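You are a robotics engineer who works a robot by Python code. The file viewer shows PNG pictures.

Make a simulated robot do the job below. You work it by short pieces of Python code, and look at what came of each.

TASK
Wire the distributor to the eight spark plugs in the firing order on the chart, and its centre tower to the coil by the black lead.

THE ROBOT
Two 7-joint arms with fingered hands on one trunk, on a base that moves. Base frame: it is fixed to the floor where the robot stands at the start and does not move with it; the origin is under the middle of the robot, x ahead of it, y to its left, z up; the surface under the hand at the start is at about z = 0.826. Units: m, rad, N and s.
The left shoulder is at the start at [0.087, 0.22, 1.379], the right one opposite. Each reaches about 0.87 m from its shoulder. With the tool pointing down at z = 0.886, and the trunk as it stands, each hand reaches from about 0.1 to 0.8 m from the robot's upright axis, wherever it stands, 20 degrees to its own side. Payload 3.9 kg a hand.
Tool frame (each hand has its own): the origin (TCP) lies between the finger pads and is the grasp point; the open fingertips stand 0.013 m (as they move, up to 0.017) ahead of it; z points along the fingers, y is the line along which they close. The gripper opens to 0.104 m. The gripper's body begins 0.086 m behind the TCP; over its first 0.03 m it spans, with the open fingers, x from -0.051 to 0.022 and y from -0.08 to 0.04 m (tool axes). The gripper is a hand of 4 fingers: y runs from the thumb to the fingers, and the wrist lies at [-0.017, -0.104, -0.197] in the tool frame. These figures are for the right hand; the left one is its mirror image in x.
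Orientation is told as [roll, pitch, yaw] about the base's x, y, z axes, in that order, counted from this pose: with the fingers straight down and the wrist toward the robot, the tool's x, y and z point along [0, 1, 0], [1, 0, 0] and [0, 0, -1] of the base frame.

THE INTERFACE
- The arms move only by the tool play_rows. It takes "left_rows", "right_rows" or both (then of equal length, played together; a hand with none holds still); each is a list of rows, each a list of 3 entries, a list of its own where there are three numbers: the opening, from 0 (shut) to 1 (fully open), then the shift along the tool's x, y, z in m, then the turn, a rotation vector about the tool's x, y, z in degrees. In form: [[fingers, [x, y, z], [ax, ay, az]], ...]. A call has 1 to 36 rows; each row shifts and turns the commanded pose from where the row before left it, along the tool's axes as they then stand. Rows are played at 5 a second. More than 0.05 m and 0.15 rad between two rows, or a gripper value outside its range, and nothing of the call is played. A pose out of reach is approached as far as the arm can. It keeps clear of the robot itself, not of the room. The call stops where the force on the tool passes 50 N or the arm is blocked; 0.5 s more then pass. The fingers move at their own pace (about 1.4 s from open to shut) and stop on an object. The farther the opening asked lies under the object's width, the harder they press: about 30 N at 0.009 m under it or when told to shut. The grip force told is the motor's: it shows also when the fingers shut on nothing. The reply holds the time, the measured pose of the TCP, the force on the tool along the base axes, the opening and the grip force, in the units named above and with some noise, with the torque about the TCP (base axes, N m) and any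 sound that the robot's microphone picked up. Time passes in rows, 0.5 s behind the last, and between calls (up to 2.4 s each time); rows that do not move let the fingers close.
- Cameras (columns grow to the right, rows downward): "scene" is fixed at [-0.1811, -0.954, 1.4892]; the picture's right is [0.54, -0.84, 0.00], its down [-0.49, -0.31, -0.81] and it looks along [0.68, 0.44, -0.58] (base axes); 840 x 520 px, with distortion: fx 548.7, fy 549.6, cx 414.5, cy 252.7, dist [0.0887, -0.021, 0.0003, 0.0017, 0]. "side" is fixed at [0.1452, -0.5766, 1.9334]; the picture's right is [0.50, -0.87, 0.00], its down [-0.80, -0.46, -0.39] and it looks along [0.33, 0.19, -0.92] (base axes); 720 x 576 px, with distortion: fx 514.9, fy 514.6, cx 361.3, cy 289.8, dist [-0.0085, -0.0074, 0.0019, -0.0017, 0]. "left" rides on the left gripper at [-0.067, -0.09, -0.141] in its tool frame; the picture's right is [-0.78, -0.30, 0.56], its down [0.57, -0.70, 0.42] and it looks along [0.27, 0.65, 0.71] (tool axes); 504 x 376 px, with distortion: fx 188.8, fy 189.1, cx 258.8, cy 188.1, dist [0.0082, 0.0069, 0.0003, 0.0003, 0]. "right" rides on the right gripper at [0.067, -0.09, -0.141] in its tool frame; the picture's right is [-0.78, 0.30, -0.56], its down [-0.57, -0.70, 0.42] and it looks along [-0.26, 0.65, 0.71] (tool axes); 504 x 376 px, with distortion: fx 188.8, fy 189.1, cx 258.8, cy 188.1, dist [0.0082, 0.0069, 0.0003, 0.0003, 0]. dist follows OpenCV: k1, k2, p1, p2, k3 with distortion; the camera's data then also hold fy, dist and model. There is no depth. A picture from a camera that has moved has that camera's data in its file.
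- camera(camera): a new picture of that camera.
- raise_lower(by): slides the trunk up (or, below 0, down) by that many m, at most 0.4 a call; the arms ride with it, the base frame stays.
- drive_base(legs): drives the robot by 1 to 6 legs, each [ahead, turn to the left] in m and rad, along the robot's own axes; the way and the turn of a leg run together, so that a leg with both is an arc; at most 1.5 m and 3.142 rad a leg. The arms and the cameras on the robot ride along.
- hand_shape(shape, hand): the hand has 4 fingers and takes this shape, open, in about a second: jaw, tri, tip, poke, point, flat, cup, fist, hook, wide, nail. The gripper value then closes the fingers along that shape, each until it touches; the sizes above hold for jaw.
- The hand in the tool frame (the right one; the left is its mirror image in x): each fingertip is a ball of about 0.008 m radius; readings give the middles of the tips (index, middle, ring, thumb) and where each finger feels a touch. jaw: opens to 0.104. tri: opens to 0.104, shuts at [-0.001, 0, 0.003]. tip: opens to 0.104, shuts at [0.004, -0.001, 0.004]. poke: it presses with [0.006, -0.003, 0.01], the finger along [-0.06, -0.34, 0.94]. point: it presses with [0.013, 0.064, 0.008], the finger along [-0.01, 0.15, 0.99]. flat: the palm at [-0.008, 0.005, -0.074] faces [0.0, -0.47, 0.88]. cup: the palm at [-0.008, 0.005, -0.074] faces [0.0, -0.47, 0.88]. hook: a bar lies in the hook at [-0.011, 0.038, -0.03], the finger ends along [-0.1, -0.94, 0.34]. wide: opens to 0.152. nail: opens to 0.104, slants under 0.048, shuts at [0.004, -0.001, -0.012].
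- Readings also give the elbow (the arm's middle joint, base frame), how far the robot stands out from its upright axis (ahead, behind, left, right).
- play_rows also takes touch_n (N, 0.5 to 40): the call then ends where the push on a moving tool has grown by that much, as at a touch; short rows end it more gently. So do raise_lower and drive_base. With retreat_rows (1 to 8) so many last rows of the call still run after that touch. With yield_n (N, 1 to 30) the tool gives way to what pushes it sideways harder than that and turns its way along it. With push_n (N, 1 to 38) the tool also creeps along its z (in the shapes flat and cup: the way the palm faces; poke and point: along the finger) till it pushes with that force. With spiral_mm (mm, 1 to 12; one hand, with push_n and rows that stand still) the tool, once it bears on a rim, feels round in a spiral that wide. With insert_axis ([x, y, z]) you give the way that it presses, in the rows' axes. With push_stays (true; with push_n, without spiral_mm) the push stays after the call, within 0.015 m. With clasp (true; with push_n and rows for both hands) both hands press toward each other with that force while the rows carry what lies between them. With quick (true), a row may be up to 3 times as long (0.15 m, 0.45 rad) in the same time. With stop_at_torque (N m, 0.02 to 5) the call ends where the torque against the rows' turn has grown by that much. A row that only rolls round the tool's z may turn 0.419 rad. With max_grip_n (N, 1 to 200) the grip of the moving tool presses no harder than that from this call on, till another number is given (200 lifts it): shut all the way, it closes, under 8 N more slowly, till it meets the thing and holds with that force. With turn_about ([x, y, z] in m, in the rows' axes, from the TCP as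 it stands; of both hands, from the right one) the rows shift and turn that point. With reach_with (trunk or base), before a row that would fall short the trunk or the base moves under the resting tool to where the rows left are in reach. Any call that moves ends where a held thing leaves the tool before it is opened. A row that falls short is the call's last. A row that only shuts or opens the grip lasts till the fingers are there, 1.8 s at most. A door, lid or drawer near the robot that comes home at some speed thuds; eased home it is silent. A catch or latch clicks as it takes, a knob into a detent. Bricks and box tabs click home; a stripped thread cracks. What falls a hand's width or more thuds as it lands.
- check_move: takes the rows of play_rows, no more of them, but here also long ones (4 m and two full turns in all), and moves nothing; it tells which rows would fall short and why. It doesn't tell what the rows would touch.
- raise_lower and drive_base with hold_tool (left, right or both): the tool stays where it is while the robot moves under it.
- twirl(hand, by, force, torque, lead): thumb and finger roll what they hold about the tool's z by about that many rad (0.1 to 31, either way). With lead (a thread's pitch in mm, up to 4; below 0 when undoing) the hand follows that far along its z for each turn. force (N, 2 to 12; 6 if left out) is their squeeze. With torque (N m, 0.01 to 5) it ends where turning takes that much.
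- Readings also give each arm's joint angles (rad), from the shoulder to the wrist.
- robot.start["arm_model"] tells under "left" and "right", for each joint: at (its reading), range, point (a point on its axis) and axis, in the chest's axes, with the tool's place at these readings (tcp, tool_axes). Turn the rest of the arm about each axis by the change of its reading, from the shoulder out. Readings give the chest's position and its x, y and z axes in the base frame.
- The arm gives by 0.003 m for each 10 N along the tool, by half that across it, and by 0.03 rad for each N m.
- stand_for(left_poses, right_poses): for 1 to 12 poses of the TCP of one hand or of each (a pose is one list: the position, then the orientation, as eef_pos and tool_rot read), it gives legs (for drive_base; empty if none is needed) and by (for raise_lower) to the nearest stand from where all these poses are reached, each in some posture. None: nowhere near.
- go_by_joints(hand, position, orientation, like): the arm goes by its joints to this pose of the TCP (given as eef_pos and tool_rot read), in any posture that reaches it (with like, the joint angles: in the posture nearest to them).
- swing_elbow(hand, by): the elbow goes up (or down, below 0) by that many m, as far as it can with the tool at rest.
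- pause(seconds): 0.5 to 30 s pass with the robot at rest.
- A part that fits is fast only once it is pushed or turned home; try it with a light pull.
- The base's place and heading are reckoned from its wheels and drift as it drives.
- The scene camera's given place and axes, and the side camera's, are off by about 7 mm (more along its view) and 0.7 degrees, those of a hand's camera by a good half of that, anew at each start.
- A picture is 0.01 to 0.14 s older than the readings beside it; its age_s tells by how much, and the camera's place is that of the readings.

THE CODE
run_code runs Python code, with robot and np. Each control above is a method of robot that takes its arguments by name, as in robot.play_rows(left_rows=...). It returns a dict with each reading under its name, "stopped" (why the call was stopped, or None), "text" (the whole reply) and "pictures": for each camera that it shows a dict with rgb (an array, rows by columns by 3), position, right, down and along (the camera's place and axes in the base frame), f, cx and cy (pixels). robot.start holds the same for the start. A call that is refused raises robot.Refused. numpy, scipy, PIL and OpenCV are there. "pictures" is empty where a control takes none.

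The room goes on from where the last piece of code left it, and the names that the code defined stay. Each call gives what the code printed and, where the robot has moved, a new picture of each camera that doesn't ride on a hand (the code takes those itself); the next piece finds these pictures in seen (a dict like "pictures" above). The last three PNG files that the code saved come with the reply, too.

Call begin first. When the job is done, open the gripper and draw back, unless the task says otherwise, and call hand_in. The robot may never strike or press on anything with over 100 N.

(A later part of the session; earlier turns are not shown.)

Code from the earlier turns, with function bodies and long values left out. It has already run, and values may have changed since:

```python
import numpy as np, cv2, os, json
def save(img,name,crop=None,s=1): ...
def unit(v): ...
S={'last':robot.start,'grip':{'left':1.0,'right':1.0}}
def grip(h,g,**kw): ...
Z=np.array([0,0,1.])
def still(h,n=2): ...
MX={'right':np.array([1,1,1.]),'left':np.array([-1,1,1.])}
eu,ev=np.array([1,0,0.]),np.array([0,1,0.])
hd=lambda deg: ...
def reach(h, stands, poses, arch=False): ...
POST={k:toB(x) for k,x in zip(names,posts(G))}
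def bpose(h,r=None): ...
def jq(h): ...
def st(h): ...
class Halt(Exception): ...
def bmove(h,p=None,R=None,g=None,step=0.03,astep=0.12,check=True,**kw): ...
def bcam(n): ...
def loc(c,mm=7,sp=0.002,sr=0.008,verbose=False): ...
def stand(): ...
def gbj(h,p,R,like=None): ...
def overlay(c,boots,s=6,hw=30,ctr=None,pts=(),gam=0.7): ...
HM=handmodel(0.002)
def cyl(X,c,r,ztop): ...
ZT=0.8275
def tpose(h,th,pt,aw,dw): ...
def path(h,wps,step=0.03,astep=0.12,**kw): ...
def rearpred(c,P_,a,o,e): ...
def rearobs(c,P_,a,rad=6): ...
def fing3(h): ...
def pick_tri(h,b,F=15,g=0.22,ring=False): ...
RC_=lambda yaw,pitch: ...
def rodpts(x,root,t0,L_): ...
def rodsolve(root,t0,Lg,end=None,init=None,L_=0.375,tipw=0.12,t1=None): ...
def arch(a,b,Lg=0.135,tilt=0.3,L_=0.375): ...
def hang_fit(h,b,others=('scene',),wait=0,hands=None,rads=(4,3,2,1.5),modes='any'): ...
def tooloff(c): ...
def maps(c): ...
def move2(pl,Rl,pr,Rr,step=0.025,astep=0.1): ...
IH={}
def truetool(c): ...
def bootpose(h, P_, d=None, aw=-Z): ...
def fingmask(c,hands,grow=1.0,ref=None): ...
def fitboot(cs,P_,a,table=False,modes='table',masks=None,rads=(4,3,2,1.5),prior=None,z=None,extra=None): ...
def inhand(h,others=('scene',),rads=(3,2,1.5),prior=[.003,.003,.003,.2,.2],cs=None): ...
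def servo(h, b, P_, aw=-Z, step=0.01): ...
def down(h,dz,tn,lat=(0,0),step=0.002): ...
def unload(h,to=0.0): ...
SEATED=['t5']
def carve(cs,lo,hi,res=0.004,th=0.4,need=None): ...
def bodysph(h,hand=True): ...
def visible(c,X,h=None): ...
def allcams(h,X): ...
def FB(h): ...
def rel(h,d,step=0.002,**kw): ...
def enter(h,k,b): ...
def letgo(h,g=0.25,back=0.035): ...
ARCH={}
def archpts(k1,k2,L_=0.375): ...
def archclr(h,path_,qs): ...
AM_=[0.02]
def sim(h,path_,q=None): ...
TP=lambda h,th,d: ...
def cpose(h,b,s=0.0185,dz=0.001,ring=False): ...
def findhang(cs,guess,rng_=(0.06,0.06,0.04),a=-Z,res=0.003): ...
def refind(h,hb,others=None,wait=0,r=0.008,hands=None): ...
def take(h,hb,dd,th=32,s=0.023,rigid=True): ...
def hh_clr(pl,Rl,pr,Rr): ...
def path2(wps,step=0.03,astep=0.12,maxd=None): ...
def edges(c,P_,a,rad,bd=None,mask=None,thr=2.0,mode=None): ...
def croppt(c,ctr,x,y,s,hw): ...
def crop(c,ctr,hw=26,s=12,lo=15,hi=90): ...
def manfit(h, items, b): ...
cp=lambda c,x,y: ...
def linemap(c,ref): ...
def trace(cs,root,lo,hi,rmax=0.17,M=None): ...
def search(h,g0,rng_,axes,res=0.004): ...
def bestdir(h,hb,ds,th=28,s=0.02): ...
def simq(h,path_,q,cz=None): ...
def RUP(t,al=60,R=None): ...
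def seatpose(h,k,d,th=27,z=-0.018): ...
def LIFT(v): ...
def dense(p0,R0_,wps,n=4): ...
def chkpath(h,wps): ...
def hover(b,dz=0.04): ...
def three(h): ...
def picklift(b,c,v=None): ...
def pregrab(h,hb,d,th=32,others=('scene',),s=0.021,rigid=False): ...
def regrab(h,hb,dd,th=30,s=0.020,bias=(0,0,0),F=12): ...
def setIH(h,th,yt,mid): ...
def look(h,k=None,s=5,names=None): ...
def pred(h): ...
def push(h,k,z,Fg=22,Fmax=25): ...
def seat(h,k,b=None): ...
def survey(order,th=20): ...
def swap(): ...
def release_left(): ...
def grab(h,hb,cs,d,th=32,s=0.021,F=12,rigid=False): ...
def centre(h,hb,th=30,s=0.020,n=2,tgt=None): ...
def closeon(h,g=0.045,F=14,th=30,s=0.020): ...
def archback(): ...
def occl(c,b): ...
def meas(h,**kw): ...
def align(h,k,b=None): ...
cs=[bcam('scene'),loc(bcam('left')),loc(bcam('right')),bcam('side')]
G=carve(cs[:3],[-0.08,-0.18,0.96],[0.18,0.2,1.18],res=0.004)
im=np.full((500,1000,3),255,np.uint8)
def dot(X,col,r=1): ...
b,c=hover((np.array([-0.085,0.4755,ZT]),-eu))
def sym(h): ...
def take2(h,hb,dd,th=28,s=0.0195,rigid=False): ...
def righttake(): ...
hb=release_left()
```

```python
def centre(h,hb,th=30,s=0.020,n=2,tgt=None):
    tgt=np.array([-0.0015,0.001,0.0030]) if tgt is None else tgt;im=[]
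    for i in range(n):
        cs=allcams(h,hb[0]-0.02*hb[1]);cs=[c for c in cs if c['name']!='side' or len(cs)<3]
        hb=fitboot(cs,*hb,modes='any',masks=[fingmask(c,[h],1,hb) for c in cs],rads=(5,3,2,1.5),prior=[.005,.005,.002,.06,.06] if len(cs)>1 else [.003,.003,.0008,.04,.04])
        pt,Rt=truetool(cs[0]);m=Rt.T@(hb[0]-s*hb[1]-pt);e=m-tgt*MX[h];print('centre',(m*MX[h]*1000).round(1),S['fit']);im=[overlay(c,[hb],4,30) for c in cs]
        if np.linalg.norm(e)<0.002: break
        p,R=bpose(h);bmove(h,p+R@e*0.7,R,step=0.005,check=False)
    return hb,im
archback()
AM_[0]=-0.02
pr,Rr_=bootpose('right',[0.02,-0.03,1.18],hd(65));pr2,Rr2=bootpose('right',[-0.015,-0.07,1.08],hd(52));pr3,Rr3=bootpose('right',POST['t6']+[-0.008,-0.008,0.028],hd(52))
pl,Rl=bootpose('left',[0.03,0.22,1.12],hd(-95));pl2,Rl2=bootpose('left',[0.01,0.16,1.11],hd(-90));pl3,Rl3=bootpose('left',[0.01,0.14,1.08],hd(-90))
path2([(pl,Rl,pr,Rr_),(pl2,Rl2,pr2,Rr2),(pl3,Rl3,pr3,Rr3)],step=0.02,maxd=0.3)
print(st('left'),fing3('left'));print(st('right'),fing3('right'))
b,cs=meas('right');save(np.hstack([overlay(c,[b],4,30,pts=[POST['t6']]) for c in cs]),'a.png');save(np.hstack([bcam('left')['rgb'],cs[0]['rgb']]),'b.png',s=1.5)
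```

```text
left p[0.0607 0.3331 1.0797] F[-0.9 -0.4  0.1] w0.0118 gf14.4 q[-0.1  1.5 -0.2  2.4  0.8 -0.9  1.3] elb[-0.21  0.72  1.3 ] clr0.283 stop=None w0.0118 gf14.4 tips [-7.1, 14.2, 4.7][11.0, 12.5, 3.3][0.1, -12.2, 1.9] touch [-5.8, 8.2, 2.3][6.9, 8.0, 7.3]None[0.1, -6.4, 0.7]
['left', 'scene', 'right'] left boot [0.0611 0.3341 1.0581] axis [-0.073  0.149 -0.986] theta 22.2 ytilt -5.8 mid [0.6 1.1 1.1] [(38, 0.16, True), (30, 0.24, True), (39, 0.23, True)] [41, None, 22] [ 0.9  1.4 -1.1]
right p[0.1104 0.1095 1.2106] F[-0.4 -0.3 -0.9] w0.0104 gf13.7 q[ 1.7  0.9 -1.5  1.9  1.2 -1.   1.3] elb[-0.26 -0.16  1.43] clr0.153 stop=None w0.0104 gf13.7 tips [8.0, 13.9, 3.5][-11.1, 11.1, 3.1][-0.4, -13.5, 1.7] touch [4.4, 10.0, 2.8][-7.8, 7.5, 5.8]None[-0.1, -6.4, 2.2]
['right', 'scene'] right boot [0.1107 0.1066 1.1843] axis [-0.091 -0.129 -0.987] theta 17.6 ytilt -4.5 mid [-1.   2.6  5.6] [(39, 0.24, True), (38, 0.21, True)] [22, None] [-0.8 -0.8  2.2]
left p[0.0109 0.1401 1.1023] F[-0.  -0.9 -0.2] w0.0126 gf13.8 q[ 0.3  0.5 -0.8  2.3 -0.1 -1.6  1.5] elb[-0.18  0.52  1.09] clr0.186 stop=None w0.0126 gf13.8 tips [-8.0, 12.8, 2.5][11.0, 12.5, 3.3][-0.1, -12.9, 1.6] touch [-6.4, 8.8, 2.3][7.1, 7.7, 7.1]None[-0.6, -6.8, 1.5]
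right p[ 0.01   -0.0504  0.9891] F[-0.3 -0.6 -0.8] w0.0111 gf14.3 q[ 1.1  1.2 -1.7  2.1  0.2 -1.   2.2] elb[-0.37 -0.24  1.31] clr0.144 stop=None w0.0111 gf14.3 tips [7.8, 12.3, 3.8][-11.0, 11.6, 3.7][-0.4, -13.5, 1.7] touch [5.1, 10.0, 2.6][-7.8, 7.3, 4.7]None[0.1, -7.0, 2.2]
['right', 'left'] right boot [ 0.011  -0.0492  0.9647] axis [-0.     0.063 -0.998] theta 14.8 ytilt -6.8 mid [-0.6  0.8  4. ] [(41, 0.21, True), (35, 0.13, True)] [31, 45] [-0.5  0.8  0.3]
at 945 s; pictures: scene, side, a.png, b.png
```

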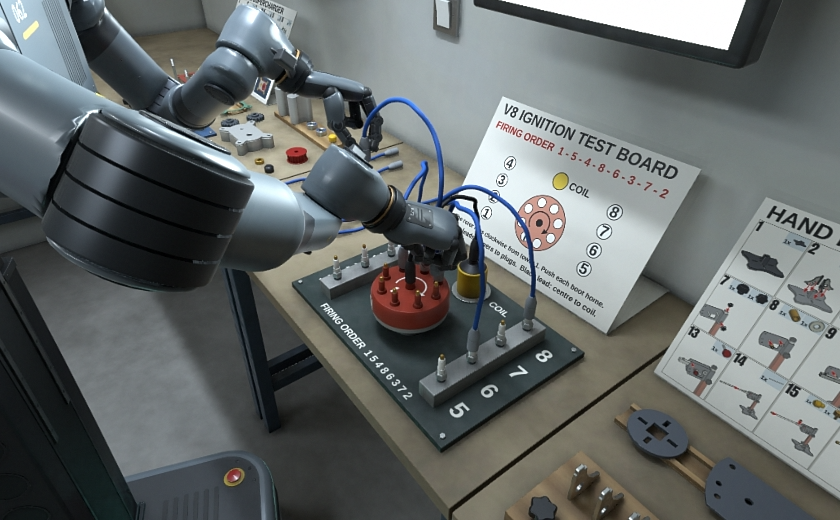

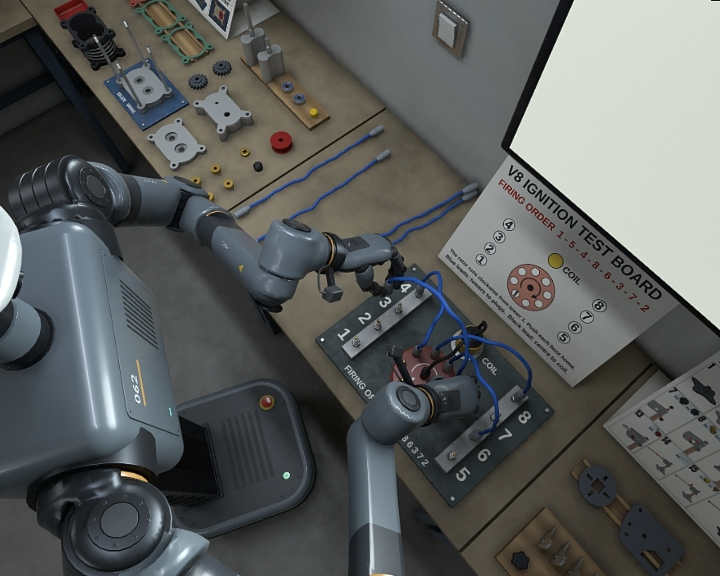

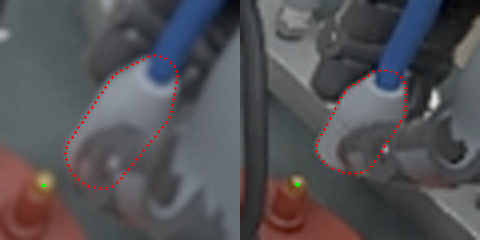

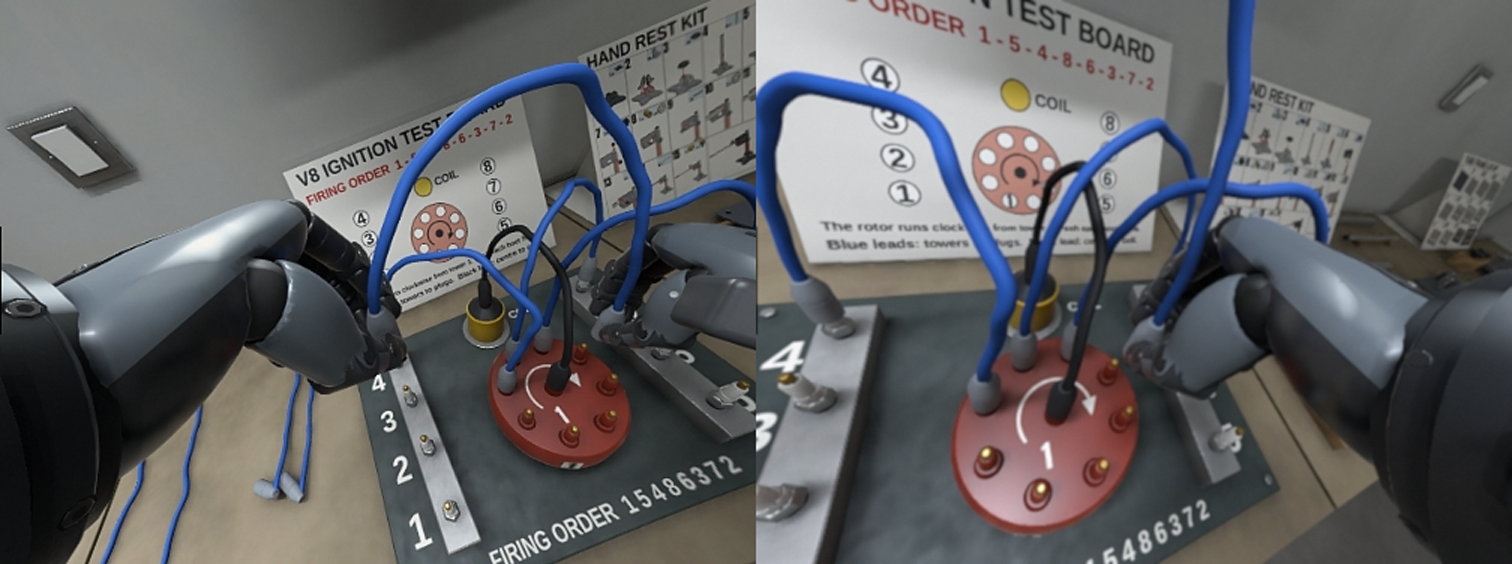

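```python
seat('right','t6',b);print(fing3('left'))
```

```text
['right'] right boot [ 0.0174 -0.0421  0.9482] axis [-0.008  0.026 -1.   ] theta 14.1 ytilt -7.8 mid [-0.6  0.8  3.6] [(40, 0.23, True)] [30] [-0.4  0.8  0.2]
['right'] right boot [ 0.0176 -0.0457  0.947 ] axis [-0.033  0.014 -0.999] theta 14.6 ytilt -9.7 mid [-0.2  0.9  2.7] [(44, 0.37, True)] [28] [-0.6  0.9  0.2]
['right'] right boot [ 0.0168 -0.0419  0.9485] axis [-0.014  0.027 -1.   ] theta 13.6 ytilt -11.1 mid [0.4 0.1 3.3] [(46, 0.33, True)] [28] [-0.4  1.9 -0.5]
['right', 'left'] right boot [ 0.0204 -0.0461  0.9476] axis [ 0.068 -0.063 -0.996] theta 14.5 ytilt -5.9 mid [0.1 0.7 3.4] [(42, 0.2, True), (33, 0.21, True)] [27, 44] [-0.5  1.2  0.1]
align not converged
handclr (np.float64(0.008236317384076687), 't7')
entered to -0.0072 [ 1.2  0.  -0.5] []
 push z -0.0112 [ 1.2 -1.4  8.2] []
 push z -0.0131 [-0.  -2.6 12.7] []
 push z -0.0162 [ 1.  -1.6 11.5] ['heard: snap']
 unload [-0.6 -0.3  0.5]
 pull [-0.   0.9 -5.4] rise 0.0005 unload [-1.1  0.3  0. ]
w0.0094 gf21.8 tips [7.8, 12.3, 3.8][-10.4, 10.1, 2.7][0.1, -12.4, 3.1] touch [4.7, 10.0, 3.1][-7.1, 7.7, 6.8]None[0.1, -5.5, 2.7]
w0.0125 gf14.2 tips [-8.0, 12.8, 2.5][11.0, 12.5, 3.3][-0.7, -11.7, 1.8] touch [-5.1, 9.2, 2.0][7.4, 8.4, 5.4]None[-0.1, -6.8, 2.2]
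at 962 s; pictures: scene, side, b.png, a.png
```

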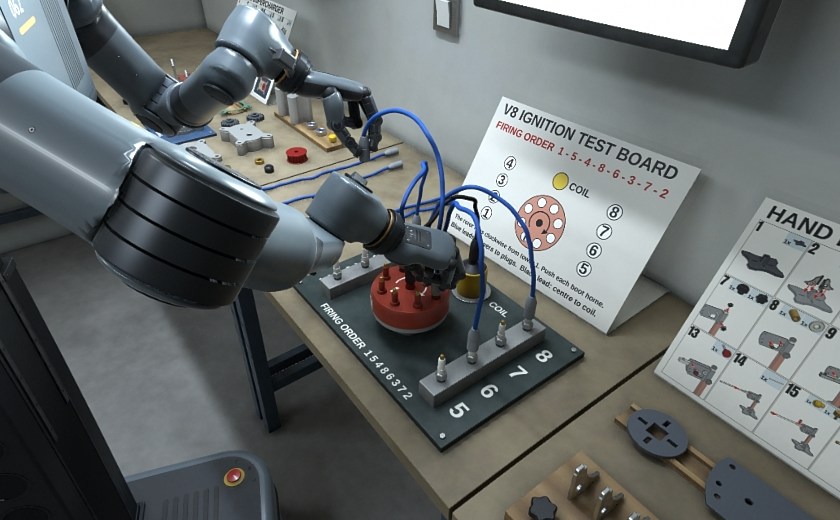

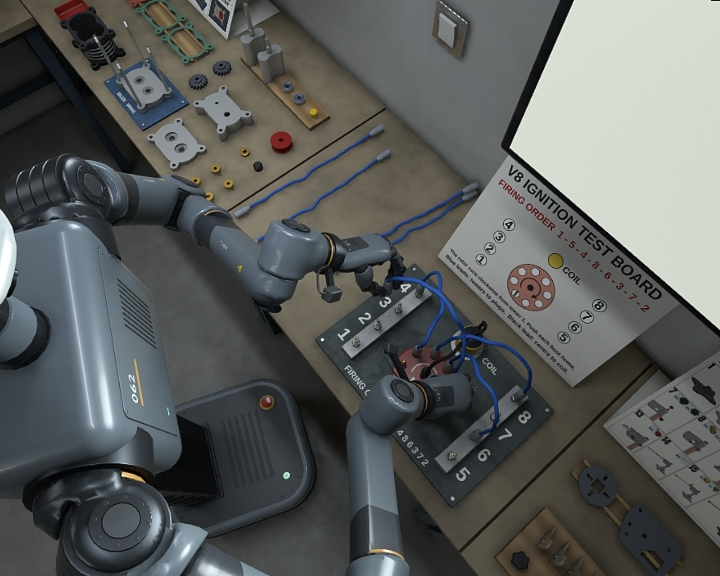

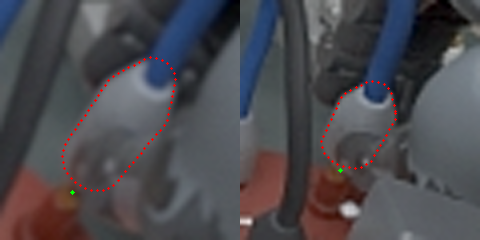

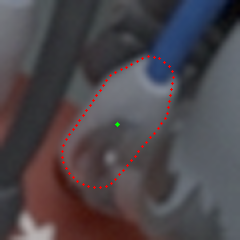

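```python
letgo('right',g=0.22,back=0.04);p,R=bpose('right')
path('right',[(p+[-0.04,-0.04,0.02],R),([-0.10,-0.2,1.03],TP('right',30,45)),([-0.15,-0.3,0.97],TP('right',45,40))],0.025);print(st('right'))
b,cs=meas('left')
path('left',[bootpose('left',[0.04,0.17,1.0],hd(-80)),bootpose('left',POST['p3']+[0,0.003,0.028],hd(-75))],0.015)
b,cs=meas('left');save(np.hstack([overlay(c,[b],4,30,pts=[POST['p3']]) for c in cs]),'a.png');print(st('left'),fing3('left'))
```

```text
right p[-0.1506 -0.2994  0.9679] F[ 0.9 -1.   0.2] w0.0239 gf0.0 q[-0.4  1.2 -0.3  1.6 -0.5  0.2  2.6] elb[-0.62 -0.2   1.24] clr0.210 stop=None
['left', 'scene'] left boot [0.0095 0.1382 1.0809] axis [-0.064 -0.05  -0.997] theta 19.4 ytilt -9.6 mid [1.5 1.7 0.5] [(47, 0.2, True), (42, 0.31, True)] [50, None] [-0.4  1.8 -0.6]
['left', 'scene'] left boot [0.0652 0.1534 0.934 ] axis [ 0.044 -0.027 -0.999] theta 17.2 ytilt -7.7 mid [ 0.8  0.8 -0.7] [(43, 0.23, True), (32, 0.16, True)] [21, None] [ 0.3  1.9 -1.6]
left p[0.0629 0.1534 0.9546] F[-0.8 -0.2  0. ] w0.0129 gf14.2 q[ 0.2  0.5 -0.9  1.9 -0.4 -1.4  1.8] elb[-0.21  0.52  1.08] clr0.102 stop=None w0.0129 gf14.2 tips [-7.8, 13.0, 3.1][11.0, 12.5, 3.3][-0.3, -12.3, 2.1] touch [-5.4, 8.4, 1.8][6.9, 9.2, 6.5]None[-0.5, -5.8, 2.1]
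at 972 s; pictures: scene, side, a.png
```

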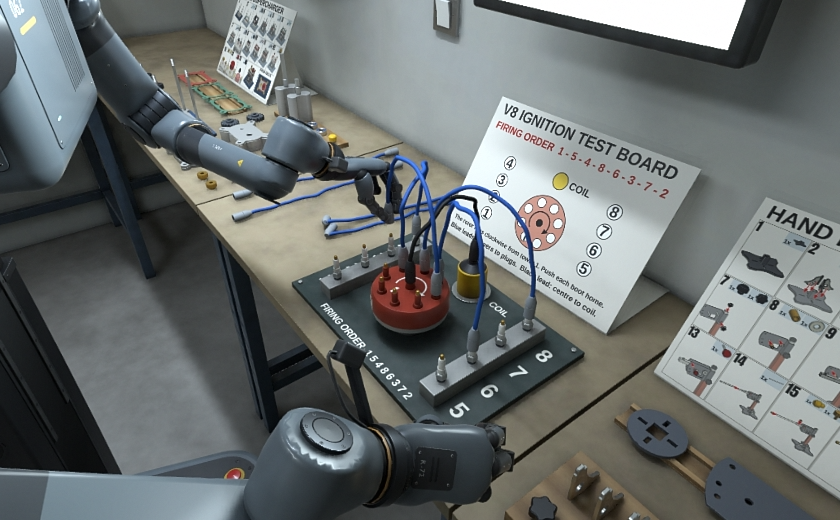

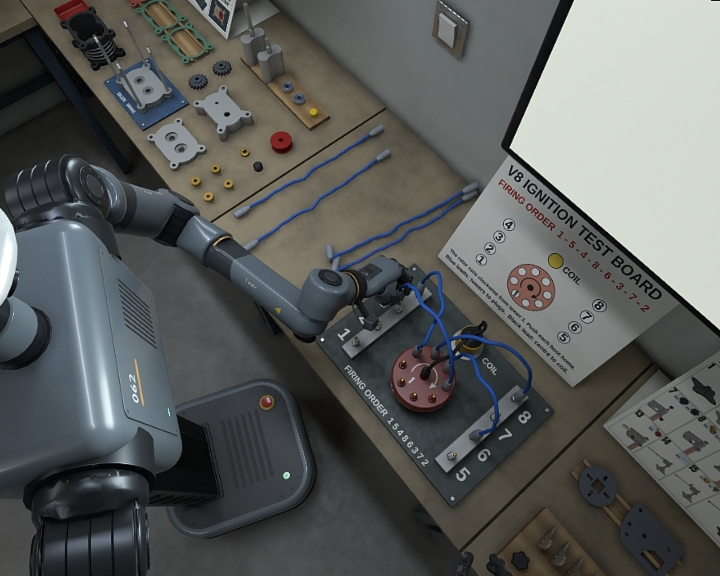

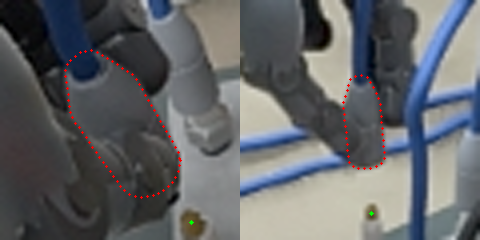

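```python
seat('left','p3',b)
letgo('left',g=0.22,back=0.04);p,R=bpose('left')
path('left',[(p+[-0.015,0.06,0.04],R),([0.02,0.30,1.05],TP('left',20,-100))],0.025);print(st('left'))
ARCH['t6']=archpts('t6','p3');AM_[0]=0.0;print(SEATED)
```

```text
['left', 'scene'] left boot [0.0646 0.15   0.9177] axis [ 0.013 -0.003 -1.   ] theta 16.8 ytilt -7.1 mid [-0.2  1.4  0.4] [(44, 0.17, True), (30, 0.22, True)] [21, None] [ 0.1  1.7 -1.3]
handclr (np.float64(0.016831134243838468), 'p4')
entered to -0.0073 [-0.2 -0.1  0.4] []
 push z -0.0117 [-0.9  1.   8.2] []
 push z -0.0128 [-1.   0.4 13. ] []
 push z -0.0183 [-1.7  0.5 11.6] ['heard: snap']
 unload [ 0.2 -0.2  1.1]
 pull [-1.1  0.3 -5.1] rise 0.0005 unload [-1.2 -0.9 -1.1]
w0.01 gf22.3 tips [-7.7, 13.2, 4.4][10.9, 12.1, 3.6][0.1, -12.3, 1.9] touch [-5.0, 9.6, 2.7][7.0, 7.4, 8.6]None[-0.3, -7.0, 1.5]
left p[0.0196 0.3009 1.0488] F[-0.6 -0.2  0.4] w0.021 gf0.1 q[-0.2  1.1 -0.3  2.5  0.4 -1.1  1.2] elb[-0.26  0.69  1.2 ] clr0.284 stop=None
['t5', 'p6', 'c', 'coil', 'p8', 't4', 't3', 'p4', 't6', 'p3']
at 990 s; pictures: scene, side, b.png, a.png
```

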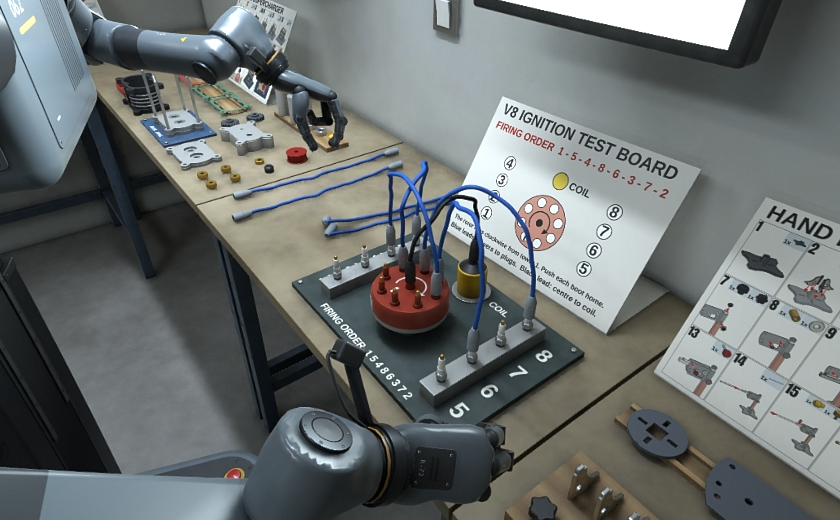

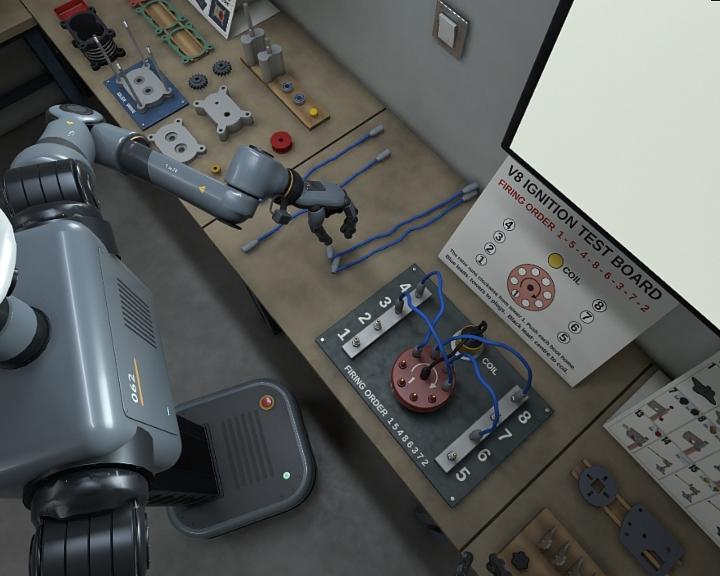

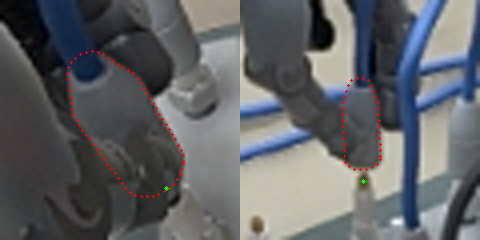

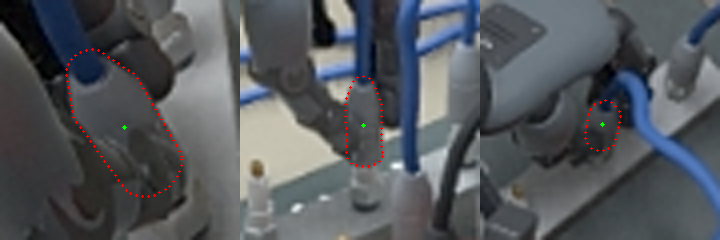

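```python
def bootd(X,q):
    r=np.linalg.norm((X-q)[:,:2],axis=1);z=X[:,2]-q[2];zs=np.linspace(-0.018,0.09,55);rs=np.interp(zs,[-0.018,0.012,0.024,0.0241,0.09],[0.0085,0.0085,0.0052,0.0035,0.0035])
    return np.sqrt(np.maximum(r[:,None]-rs[None],0)**2+(z[:,None]-zs[None])**2).min(1)
def handclr2(h,p,R,target,booted):
    X=p+(HM[:,:3]*MX[h])@R.T;D={'cap':cyl(X,[0,0],0.064,0.907)}
    for k,q in POST.items():
        if k!=target: D[k]=bootd(X,q) if k in booted else cyl(X,q,0.004,q[2]+0.003)
    m={k:(d-HM[:,3]).min() for k,d in D.items()};k=min(m,key=m.get);return m[k],k,int((D[k]-HM[:,3]).argmin())
print(HM.shape);s0=stand()
for th in(15,22,30):
    ds=list(range(-60,46,10));ps=[seatpose('left','t7',d,th) for d in ds]
    sts=[s0,s0[:3]+(1.27,),(s0[0],s0[1]-0.15,s0[2],1.3),(s0[0],s0[1]-0.3,s0[2],1.3),(s0[0],s0[1]-0.3,0,1.3)]
    sc_,q=reach('left',sts,ps)
    for j,(d,(p,R)) in enumerate(zip(ds,ps)):
        hc=handclr2('left',p,R,'t7',SEATED)
        if hc[0]>-0.004: print(th,d,'%.0f'%(hc[0]*1000),hc[1:],np.round(archclr('left',[(p,R)],[q[0,j]]),3),sc_[:,j].round(2))
```

```text
(79, 4)
15 -40 -4 ('c', 41) [-0.002  0.107] [ 0.15  0.13 -0.41  0.15  0.16]
15 -30 1 ('c', 41) [0.002 0.097] [ 0.15  0.27  0.27  0.26 -0.21]
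15 -20 -1 ('c', 9) [-0.001  0.085] [-1.02  0.17  0.21  0.2  -0.6 ]
15 -10 0 ('c', 9) [0.    0.062] [-1.03 -1.02  0.17  0.16  0.24]
15 0 3 ('c', 7) [0.004 0.064] [-1.04 -1.02  0.14  0.13  0.19]
15 10 6 ('c', 6) [0.007 0.06 ] [-1.05 -1.04  0.12  0.12  0.15]
15 20 9 ('c', 4) [0.003 0.05 ] [-1.06 -1.05  0.13  0.13  0.12]
15 30 12 ('c', 4) [-0.003  0.034] [-1.05 -1.04  0.12  0.14  0.12]
15 40 9 ('t8', 3) [-0.012  0.023] [-1.06 -1.04  0.12  0.12  0.12]
22 -40 -3 ('c', 41) [-0.     0.125] [ 0.13 -1.01  0.03  0.19  0.24]
22 -30 -0 ('c', 9) [-0.     0.115] [0.17 0.3  0.28 0.26 0.16]
22 -20 -0 ('c', 9) [-0.     0.106] [-1.01  0.2   0.22  0.2  -0.3 ]
22 -10 3 ('c', 9) [0.003 0.055] [-1.05 -1.    0.17  0.16  0.24]
22 0 5 ('c', 6) [0.008 0.062] [-1.04 -1.03  0.13  0.12  0.19]
22 10 7 ('c', 4) [0.012 0.064] [-1.05 -1.03  0.13  0.12  0.15]
22 20 10 ('c', 4) [0.009 0.062] [-1.06 -1.04  0.12  0.12  0.12]
22 30 12 ('t8', 3) [0.004 0.047] [-1.06 -1.04  0.12  0.13  0.12]
22 40 9 ('t8', 3) [-0.001  0.034] [-1.07 -1.05  0.12  0.12  0.12]
30 -40 -2 ('c', 41) [-0.001  0.145] [0.28 0.4  0.35 0.34 0.33]
30 -30 -1 ('c', 9) [-0.001  0.136] [0.18 0.31 0.28 0.25 0.26]
30 -20 2 ('c', 9) [0.002 0.125] [-1.    0.21  0.22  0.19  0.31]
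30 -10 5 ('c', 6) [0.007 0.115] [-1.02 -1.    0.16  0.14  0.24]
30 0 7 ('c', 4) [0.011 0.055] [-1.06 -1.05  0.13  0.12  0.18]
30 10 8 ('t8', 41) [0.015 0.058] [-1.06 -1.04  0.12  0.12  0.14]
30 20 9 ('t8', 41) [0.018 0.063] [-1.07 -1.05  0.12  0.12  0.12]
30 30 11 ('t8', 41) [0.011 0.045] [-1.07 -1.05  0.12  0.13  0.12]
30 40 9 ('t8', 3) [0.006 0.037] [-1.08 -1.06  0.12  0.12  0.12]
at 990 s; pictures: none, as the robot has not moved
```

```python
print(HM[[4,6,7,9,41]].round(3))
def tab(h,k,booted,ds,ihs,sts,mn=-0.003):
    ih0=IH[h]
    for ih in ihs:
        setIH(h,*ih);ps=[bootpose(h,POST[k]+[0,0,-0.018],hd(d)) for d in ds];sc_,q=reach(h,sts,ps)
        for j,(d,(p,R)) in enumerate(zip(ds,ps)):
            hc=handclr2(h,p,R,k,booted)
            if hc[0]>mn: print(k,h,ih[:2],d,'%.0f'%(hc[0]*1000),hc[1:],np.round(archclr(h,[(p,R)],[q[0,j]]),3),sc_[:,j].round(2))
    IH[h]=ih0
tab('left','t7',SEATED,list(range(-60,11,10)),[(18,-7,(0,1.3,0.5)),(22,-3,(0,1.3,1.5))],[s0,s0[:3]+(1.27,),s0[:3]+(1.22,),(s0[0],s0[1]-0.15,s0[2],1.3),(s0[0]+0.04,s0[1]-0.15,s0[2]-10,1.3)])
```

```text
[[ 0.011  0.026 -0.01   0.01 ]
 [ 0.011  0.028 -0.015  0.01 ]
 [ 0.011  0.031 -0.021  0.01 ]
 [ 0.011  0.036 -0.032  0.011]
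 [-0.012  0.033 -0.028  0.012]]
t7 left (18, -7) -40 -0 ('c', 41) [0.002 0.124] [ 0.15 -1.01 -1.01 -0.36  0.16]
t7 left (18, -7) -30 5 ('c', 9) [0.004 0.112] [-1.01  0.16  0.18  0.2   0.12]
t7 left (18, -7) -20 4 ('c', 9) [0.004 0.097] [-1.03 -1.01  0.12  0.15  0.12]
t7 left (18, -7) -10 5 ('c', 9) [0.005 0.054] [-1.06 -1.04 -1.03  0.12  0.15]
t7 left (18, -7) 0 7 ('c', 4) [0.008 0.061] [-1.06 -1.04 -1.03  0.12  0.14]
t7 left (18, -7) 10 8 ('c', 4) [0.012 0.062] [-1.07 -1.05 -1.04  0.15  0.13]
t7 left (22, -3) -40 -2 ('c', 41) [0.001 0.129] [ 0.14 -1.01 -1.02 -0.01  0.2 ]
t7 left (22, -3) -30 1 ('c', 9) [0.001 0.118] [0.12 0.25 0.22 0.25 0.15]
t7 left (22, -3) -20 2 ('c', 9) [0.002 0.105] [-1.03  0.14  0.16  0.19  0.12]
t7 left (22, -3) -10 5 ('c', 7) [0.005 0.053] [-1.05 -1.04 -1.    0.14  0.13]
t7 left (22, -3) 0 6 ('c', 6) [0.009 0.059] [-1.05 -1.03 -1.02  0.12  0.12]
t7 left (22, -3) 10 8 ('c', 4) [0.013 0.063] [-1.06 -1.04 -1.03  0.14  0.12]
at 990 s; pictures: none, as the robot has not moved
```

```python
def rightwait():
    p,R=bpose('right');path('right',[([-0.16,-0.33,1.15],R)])
    gbj('right',[-0.10,-0.30,1.26],TP('right',35,60),like=[0.2,0.9,-0.3,2.1,0.9,-1.2,0.9]);print(st('right'))
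    path('right',[([0.0,-0.05,1.26],TP('right',32,80)),([0.06,0.12,1.25],TP('right',30,80))]);grip('right',0.4);print(st('right'))
rightwait()
b,c=hover((np.array([-0.1125,0.5105,ZT]),-eu));print(st('left'));save(overlay(c,[b],6,45),'a.png')
pp=dense(*bpose('left'),LIFT(0.51));qs,e,jm=simq('left',pp,jq('left'));print(qs[3::4].round(1),e,jm);print(chkpath('left',LIFT(0.51))[:100])
```

```text
right p[-0.1    -0.3007  1.2603] F[ 0.1 -0.1 -0.5] w0.0239 gf0.1 q[-0.   1.4  0.4  1.9  1.7 -1.1  0.7] elb[-0.56 -0.24  1.29] clr0.403 stop=None
right p[0.0609 0.1194 1.2492] F[ 0.3 -0.3  0.2] w0.0405 gf0.0 q[ 1.   0.8 -0.8  2.1  1.  -1.2  1.4] elb[-0.3  -0.19  1.27] clr0.216 stop=None
(array([-0.1131,  0.5111,  0.8275]), array([-0.9988, -0.0485,  0.    ])) [(56, 0.44, False)] 23 [ 0.0009 -0.0016  0.0005 -0.0008  0.0002  0.0002]
left p[-0.0972  0.5106  0.8725] F[ 0.4 -0.5  0. ] w0.021 gf0.0 q[-0.7  0.7  0.2  2.1  1.4 -1.2 -1.3] elb[-0.41  0.67  1.17] clr0.129 stop=None
[[-0.5  0.8  0.4  2.2  1.5 -1.4 -1.2]
 [-0.1  1.1  0.4  1.8  1.9 -1.8 -0.7]
 [ 0.4  1.4  0.   1.4  2.4 -2.  -0.4]
 [ 0.6  1.5 -0.2  1.3  2.7 -2.  -0.2]
 [ 0.9  1.4 -0.3  1.5  2.7 -1.7  0.2]] 0.00038489555973527317 0.020000000000000018
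every row is in reach
left fingertips at the last pose, as now bent (base frame): [[0.571, -0.287, 1
at 1006 s; pictures: scene, side, a.png
```

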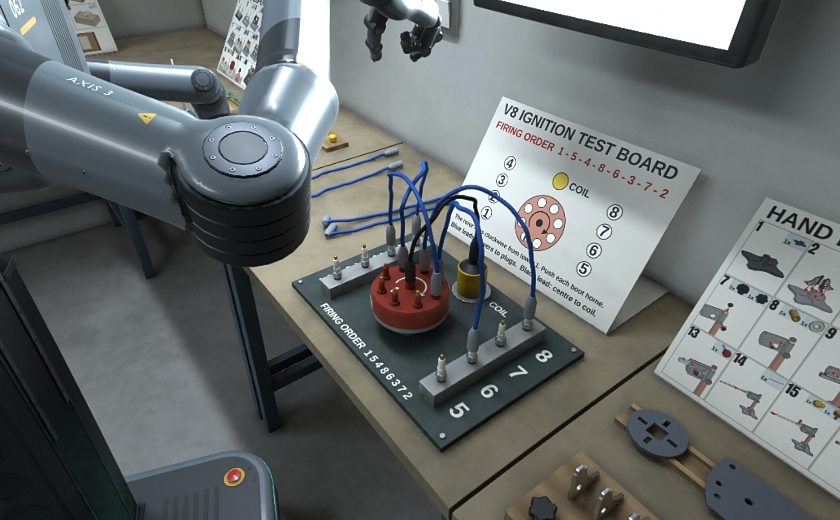

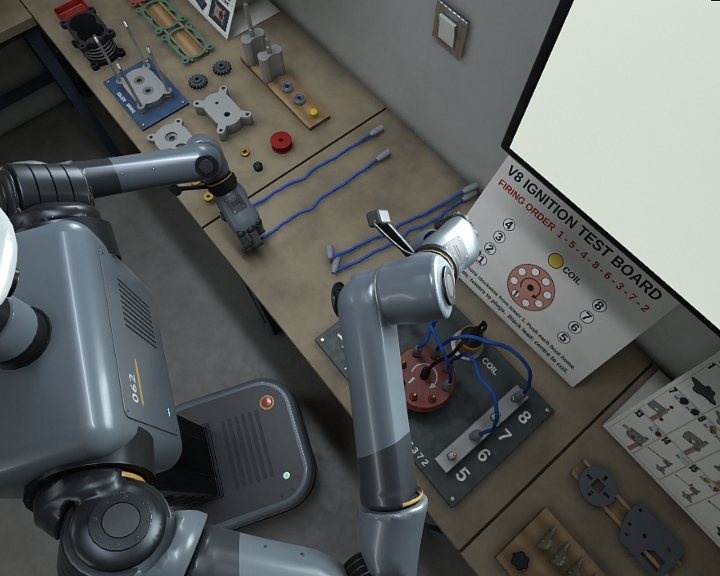

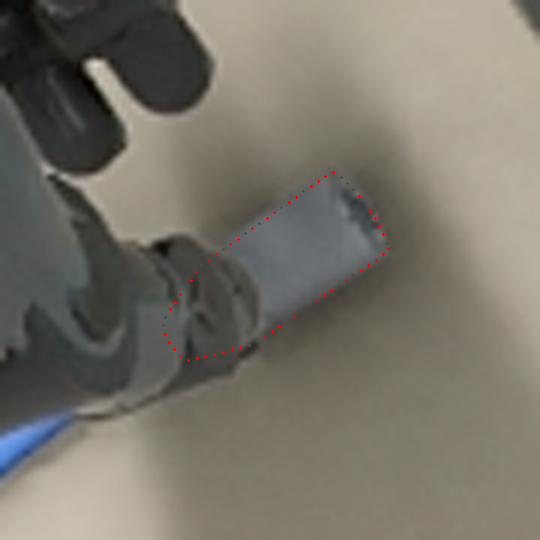

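```python
picklift(b,c,v=0.44);righttake()
```

```text
off [-0.0015 -0.0013 -0.    ]
STOPPED stopped in row 9 (left hand): the force on the tool changed by as much as was asked; the commanded pose now lies on the row's line, as far along as the tool got
left p[-0.0938  0.5126  0.8316] F[-0.8  0.1  0.2] w0.021 gf0.0 q[-0.6  w0.021 gf0.0 tips [-7.5, 19.0, 3.5][10.3, 19.3, 3.8][-0.2, -19.8, 2.9] touch NoneNoneNone[-4.2, -23.4, 13.5] [0.828  0.8288]
left p[-0.0938  0.5126  0.8316] F[-0.  -0.5  1.2] w0.0096 gf12.9 q[-0. w0.0096 gf12.9 tips [-7.3, 13.0, 4.2][11.1, 14.3, 3.9][-0.2, -15.6, 3.4] touch [-7.3, 7.7, 2.4][9.5, 8.5, 3.4]None[-0.1, -9.5, 4.6]
left p[-0.0953  0.5121  0.8514] F[-0.2  0.3  0. ] w0.0095 gf12.8 q[-0. w0.0095 gf12.8 tips [-7.3, 13.0, 4.2][11.1, 14.3, 3.9][-0.2, -15.6, 3.4] touch [-8.3, 6.8, 2.8][9.9, 8.9, 4.4]None[-0.6, -9.0, 4.0]
w0.0095 gf13.3 tips [-7.3, 13.0, 4.2][11.1, 14.3, 3.9][-0.2, -15.6, 3.4] touch [-7.1, 7.9, 2.9][9.5, 9.0, 4.4]None[0.4, -8.8, 3.6]
left p[0.0493 0.3297 1.4006] F[ 1.2 -0.1 -0.6] w0.0095 gf12.8 q[ 0.8  1.2 -0.   1.6  2.5 -1.7  0.4] elb[-0.09  0.63  1.31] clr0.193 stop=None w0.0095 gf12.8 tips [-7.3, 13.0, 4.2][11.1, 14.3, 3.9][-0.2, -15.6, 3.4] touch [-8.7, 7.1, 3.3][9.9, 8.0, 3.8]None[0.5, -9.8, 3.9]
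(array([0.0901, 0.3425, 0.9627]), array([-0.025 , -0.0036, -0.9997])) 1.95 ['right', 'scene', 'side'] [(56, 0.22, True), (40, 0.23, False), (29, 0.16, True)]
['right', 'side']['right', 'side']hang (array([0.0892, 0.3399, 0.9632]), array([-0.0236, -0.0029, -0.9997])) 3.05 [(65, 0.3, True), (22, 0.26, True)] moved 0.0003 1 nlm 23
centre [-0.2  2.8  4.4] [(42, 0.28, True)]
centre [-1.8  0.5  3.2] [(40, 0.24, True)]
w0.0131 gf13.5 tips [7.8, 14.6, 3.7][-10.9, 11.3, 3.1][-0.2, -12.2, 1.8] touch [5.2, 10.1, 2.4][-7.1, 7.3, 6.5]None[-0.1, -6.0, 1.9]
['right'] right boot [0.0855 0.3441 0.9636] axis [-0.192  0.112 -0.975] theta 23.3 ytilt -12.2 mid [-0.7  1.8  2.7] [(33, 0.29, True)] [19] [ 0.3 -0.5 -0.3]
right p[0.0881 0.3425 0.9871] F[-0.6 -0.1  0.2] w0.0131 gf13.5 q[ 0.9  0.1 -1.4  1.4  0.3 -0.9  1.7] elb[-0.25 -0.02  1.17] clr0.158 stop=None w0.0101 gf13.0 tips [-7.3, 13.0, 4.2][11.1, 14.3, 3.9][-0.2, -15.6, 3.4] touch [-7.6, 8.4, 2.9][10.0, 7.7, 3.7]None[-0.3, -9.5, 3.1]
at 1032 s; pictures: scene, side, a.png
```

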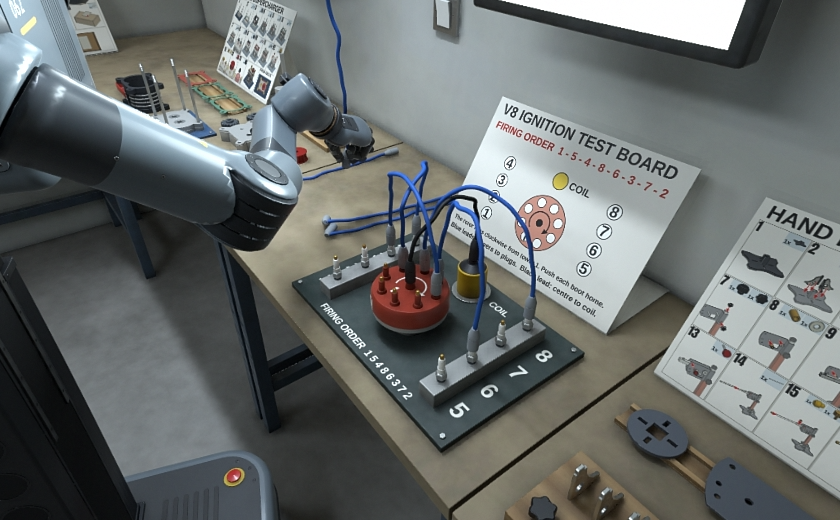

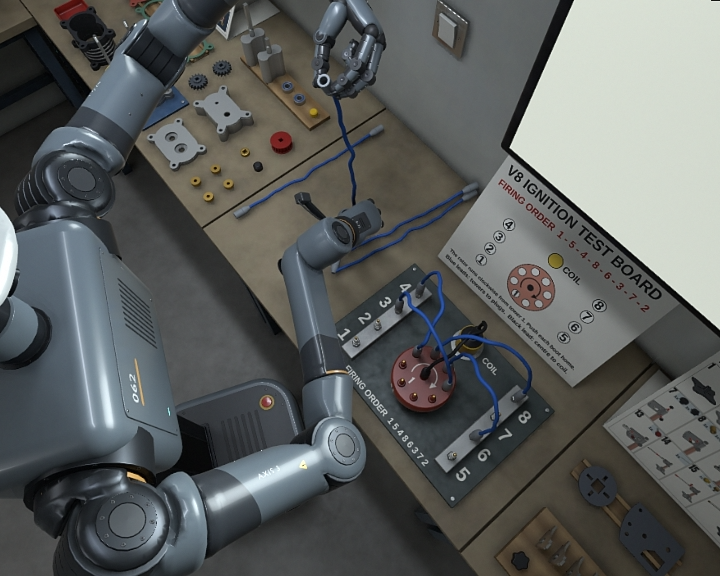

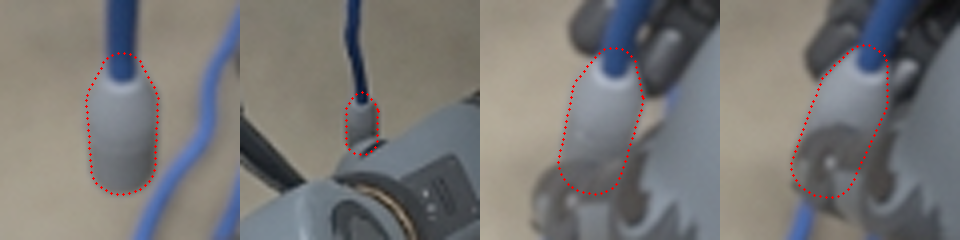

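```python
swap()
if not three('right'): raise Halt('right grip')
hb=release_left();take2('left',(hb[0],-Z),-110,th=35,s=0.019);print(st('left'),fing3('right'))
```

```text
w0.0107 gf13.5 tips [-7.3, 13.0, 4.2][11.1, 14.3, 3.9][-0.2, -15.6, 3.4] touch [-8.2, 8.3, 2.9][9.9, 8.0, 4.7]None[1.3, -8.6, 4.1]
w0.0131 gf14.2 tips [7.6, 13.5, 3.1][-10.9, 11.3, 3.1][-0.7, -12.6, 1.7] touch [4.8, 10.2, 2.4][-7.0, 7.5, 6.8]None[-0.5, -7.2, 1.9]
w0.0095 gf12.8 tips [-7.3, 13.0, 4.2][10.7, 13.0, 3.6][-0.2, -15.6, 3.4] touch [-8.0, 7.6, 3.8][10.1, 7.2, 4.0]None[-0.2, -9.3, 3.6]
w0.0131 gf13.7 tips [7.6, 13.5, 3.1][-10.9, 11.3, 3.1][-0.7, -12.6, 1.7] touch [4.9, 9.5, 1.5][-6.8, 7.8, 7.3]None[0.1, -7.7, 1.8]
['right', 'side'] right boot [0.088  0.2982 1.4115] axis [ 0.411 -0.144  0.9  ] theta 21.7 ytilt -8.2 mid [-0.1  1.2  1.2] [(39, 0.6, True), (47, 0.3, True)] [0, None] [ 0.1  0.1 -0.6]
[]
left p[0.0607 0.4299 1.0311] F[-0.3  0.2 -0.2] w0.0424 gf0.1 q[-0.8  1.6  0.2  2.2  1.2 -0.2  0.9] elb[-0.27  0.73  1.37] clr0.261 stop=None w0.0124 gf13.6 tips [7.6, 13.5, 3.1][-10.8, 11.4, 3.2][-0.1, -11.6, 2.0] touch [4.8, 10.2, 2.0][-8.1, 7.1, 2.4]None[0.3, -5.9, 1.7]
(array([0.0265, 0.3072, 0.9618]), array([-0.0203, -0.0188, -0.9996])) 2.8 ['left', 'scene', 'side'] [(58, 0.39, True), (43, 0.18, True), (30, 0.26, True)]
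['left', 'scene', 'side']['left', 'scene', 'side']hang (array([0.0273, 0.3063, 0.9612]), array([-0.0218, -0.0088, -0.9997])) 2.79 [(68, 0.43, True), (43, 0.15, True), (30, 0.32, True)] moved 0.0001 1 nlm 46
centre [-0.2  1.3  3.1] [(43, 0.29, True), (43, 0.19, True)]
w0.0135 gf14.2 tips [-7.8, 15.1, 4.3][11.2, 13.0, 2.4][-0.1, -12.3, 2.8] touch [-5.7, 10.2, 1.5][6.2, 10.0, 6.0]None[0.5, -5.6, 1.3]
['left', 'scene'] left boot [0.0262 0.3042 0.9627] axis [-0.116 -0.073 -0.991] theta 28.7 ytilt -4.6 mid [1.1 2.2 0.5] [(33, 0.24, True), (36, 0.2, True)] [45, None] [0.8 0.9 0. ]
left p[0.027  0.3084 0.9842] F[-0.6  0.3 -0.2] w0.0135 gf14.2 q[-0.3  1.2 -0.4  2.3  0.8 -0.5  1. ] elb[-0.26  0.71  1.23] clr0.205 stop=None w0.0111 gf13.5 tips [7.6, 13.5, 3.1][-10.8, 11.4, 3.2][0.4, -12.6, 1.6] touch [4.2, 9.8, 2.3][-8.1, 7.8, 4.4]None[-0.2, -6.1, 1.8]
at 1055 s; pictures: scene, side, b.png, a.png
```

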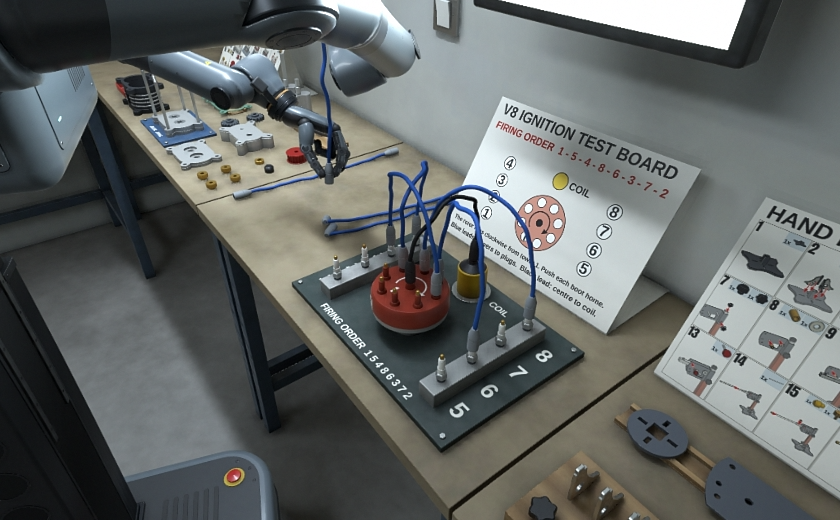

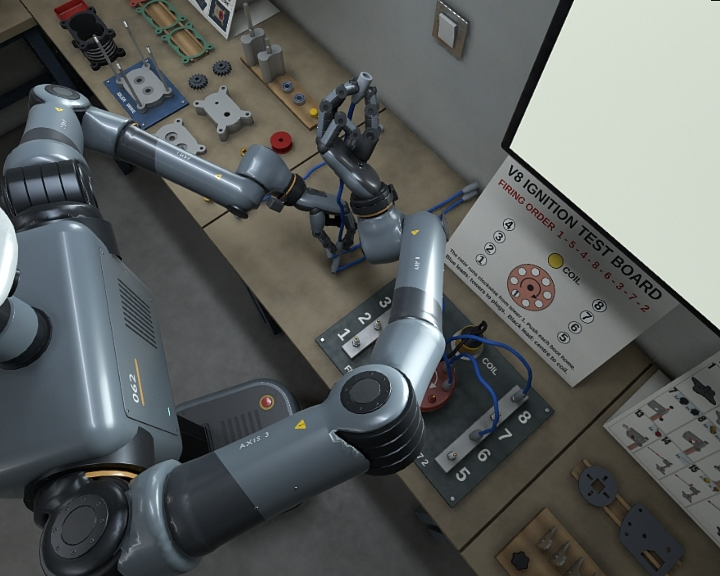

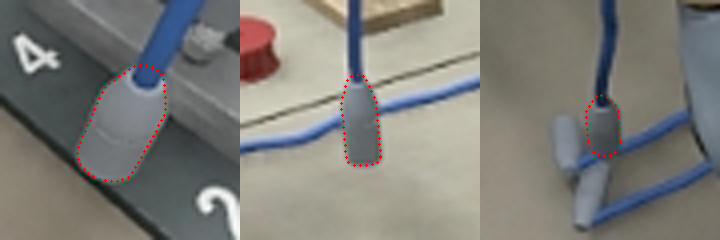

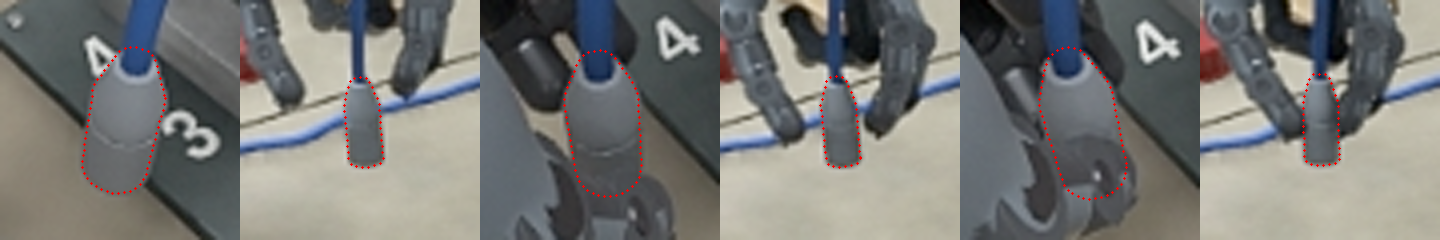

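```python
archback();AM_[0]=-0.015
def W2(l,dl,r,dr): return (*bootpose('left',l,hd(dl)),*bootpose('right',r,hd(dr)))
path2([W2([0.0,0.21,1.12],-95,[0.08,-0.03,1.18],88),W2([-0.01,0.06,1.14],-85,[0.065,-0.19,1.14],90)],step=0.022,maxd=0.3)
path2([W2([-0.015,0.0,1.14],-75,[0.065,-0.20,1.02],90),W2([-0.015,-0.02,1.13],-70,POST['p7']+[0,-0.012,0.028],90)],step=0.015,maxd=0.3)
print(st('left'),fing3('left'));print(st('right'),fing3('right'))
b,cs=meas('right');save(np.hstack([overlay(c,[b],4,30,pts=[POST['p7']]) for c in cs]),'a.png');save(np.hstack([bcam('left')['rgb'],cs[0]['rgb']]),'b.png',s=1.5)
```

```text
left p[0.0585 0.3296 1.0782] F[-0.2 -0.4  0.6] w0.0148 gf13.6 q[-0.1  1.4 -0.3  2.4  0.7 -0.9  1.2] elb[-0.22  0.71  1.28] clr0.283 stop=None w0.0148 gf13.6 tips [-8.0, 14.2, 3.0][11.2, 13.0, 2.4][-0.1, -12.3, 2.8] touch [-6.5, 10.0, 1.9][6.7, 9.8, 6.0]None[0.4, -6.0, 0.7]
['left', 'scene', 'right'] left boot [0.0611 0.3326 1.0566] axis [-0.004  0.191 -0.982] theta 26.0 ytilt -3.5 mid [-0.3  3.  -0.3] [(34, 0.21, True), (27, 0.07, True), (50, 0.18, True)] [44, None, 20] [ 0.1 -0.7  1. ]
right p[0.1114 0.1102 1.2104] F[-0.2  0.3 -0.7] w0.0122 gf14.0 q[ 1.5  0.8 -1.3  1.9  1.1 -1.1  1.3] elb[-0.25 -0.17  1.39] clr0.153 stop=None w0.0122 gf14.0 tips [8.2, 12.9, 2.4][-10.8, 11.4, 3.2][0.4, -12.6, 1.6] touch [4.6, 9.3, 2.5][-7.2, 8.3, 4.8]None[-0.4, -5.7, 2.3]
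['right', 'scene'] right boot [0.1097 0.1082 1.1867] axis [-0.165 -0.059 -0.984] theta 13.9 ytilt -9.1 mid [0.7 2.3 2.7] [(45, 0.23, True), (47, 0.26, True)] [20, None] [-1.7  0.4  0.7]
left p[-0.0164 -0.0223  1.1518] F[-0.2 -0.5 -0.2] w0.0149 gf13.9 q[ 0.8  0.1 -1.   1.8 -0.1 -2.   2. ] elb[-0.13  0.34  1.15] clr0.212 stop=None w0.0149 gf13.9 tips [-8.5, 14.4, 3.8][11.2, 13.0, 2.4][-0.1, -12.3, 2.8] touch [-6.2, 10.2, 1.3][6.7, 9.5, 6.9]None[-0.4, -6.2, 2.2]
right p[ 0.0627 -0.1627  0.9554] F[0.1 0.4 0.8] w0.0121 gf13.6 q[ 0.8  1.1 -1.3  1.6  1.1 -0.3  0.6] elb[-0.39 -0.24  1.27] clr0.114 stop=None w0.0121 gf13.6 tips [8.2, 12.9, 2.4][-10.8, 11.4, 3.2][0.4, -12.6, 1.6] touch [4.8, 9.1, 1.9][-7.6, 8.5, 3.0]None[-0.1, -6.0, 2.4]
['right', 'left'] right boot [ 0.0618 -0.1628  0.9332] axis [-0.094  0.022 -0.995] theta 12.5 ytilt -14.6 mid [0.1 2.1 1.6] [(45, 0.3, True), (26, 0.47, True)] [20, 47] [-1.2  0.1  0.1]
at 1071 s; pictures: scene, side, a.png, b.png
```

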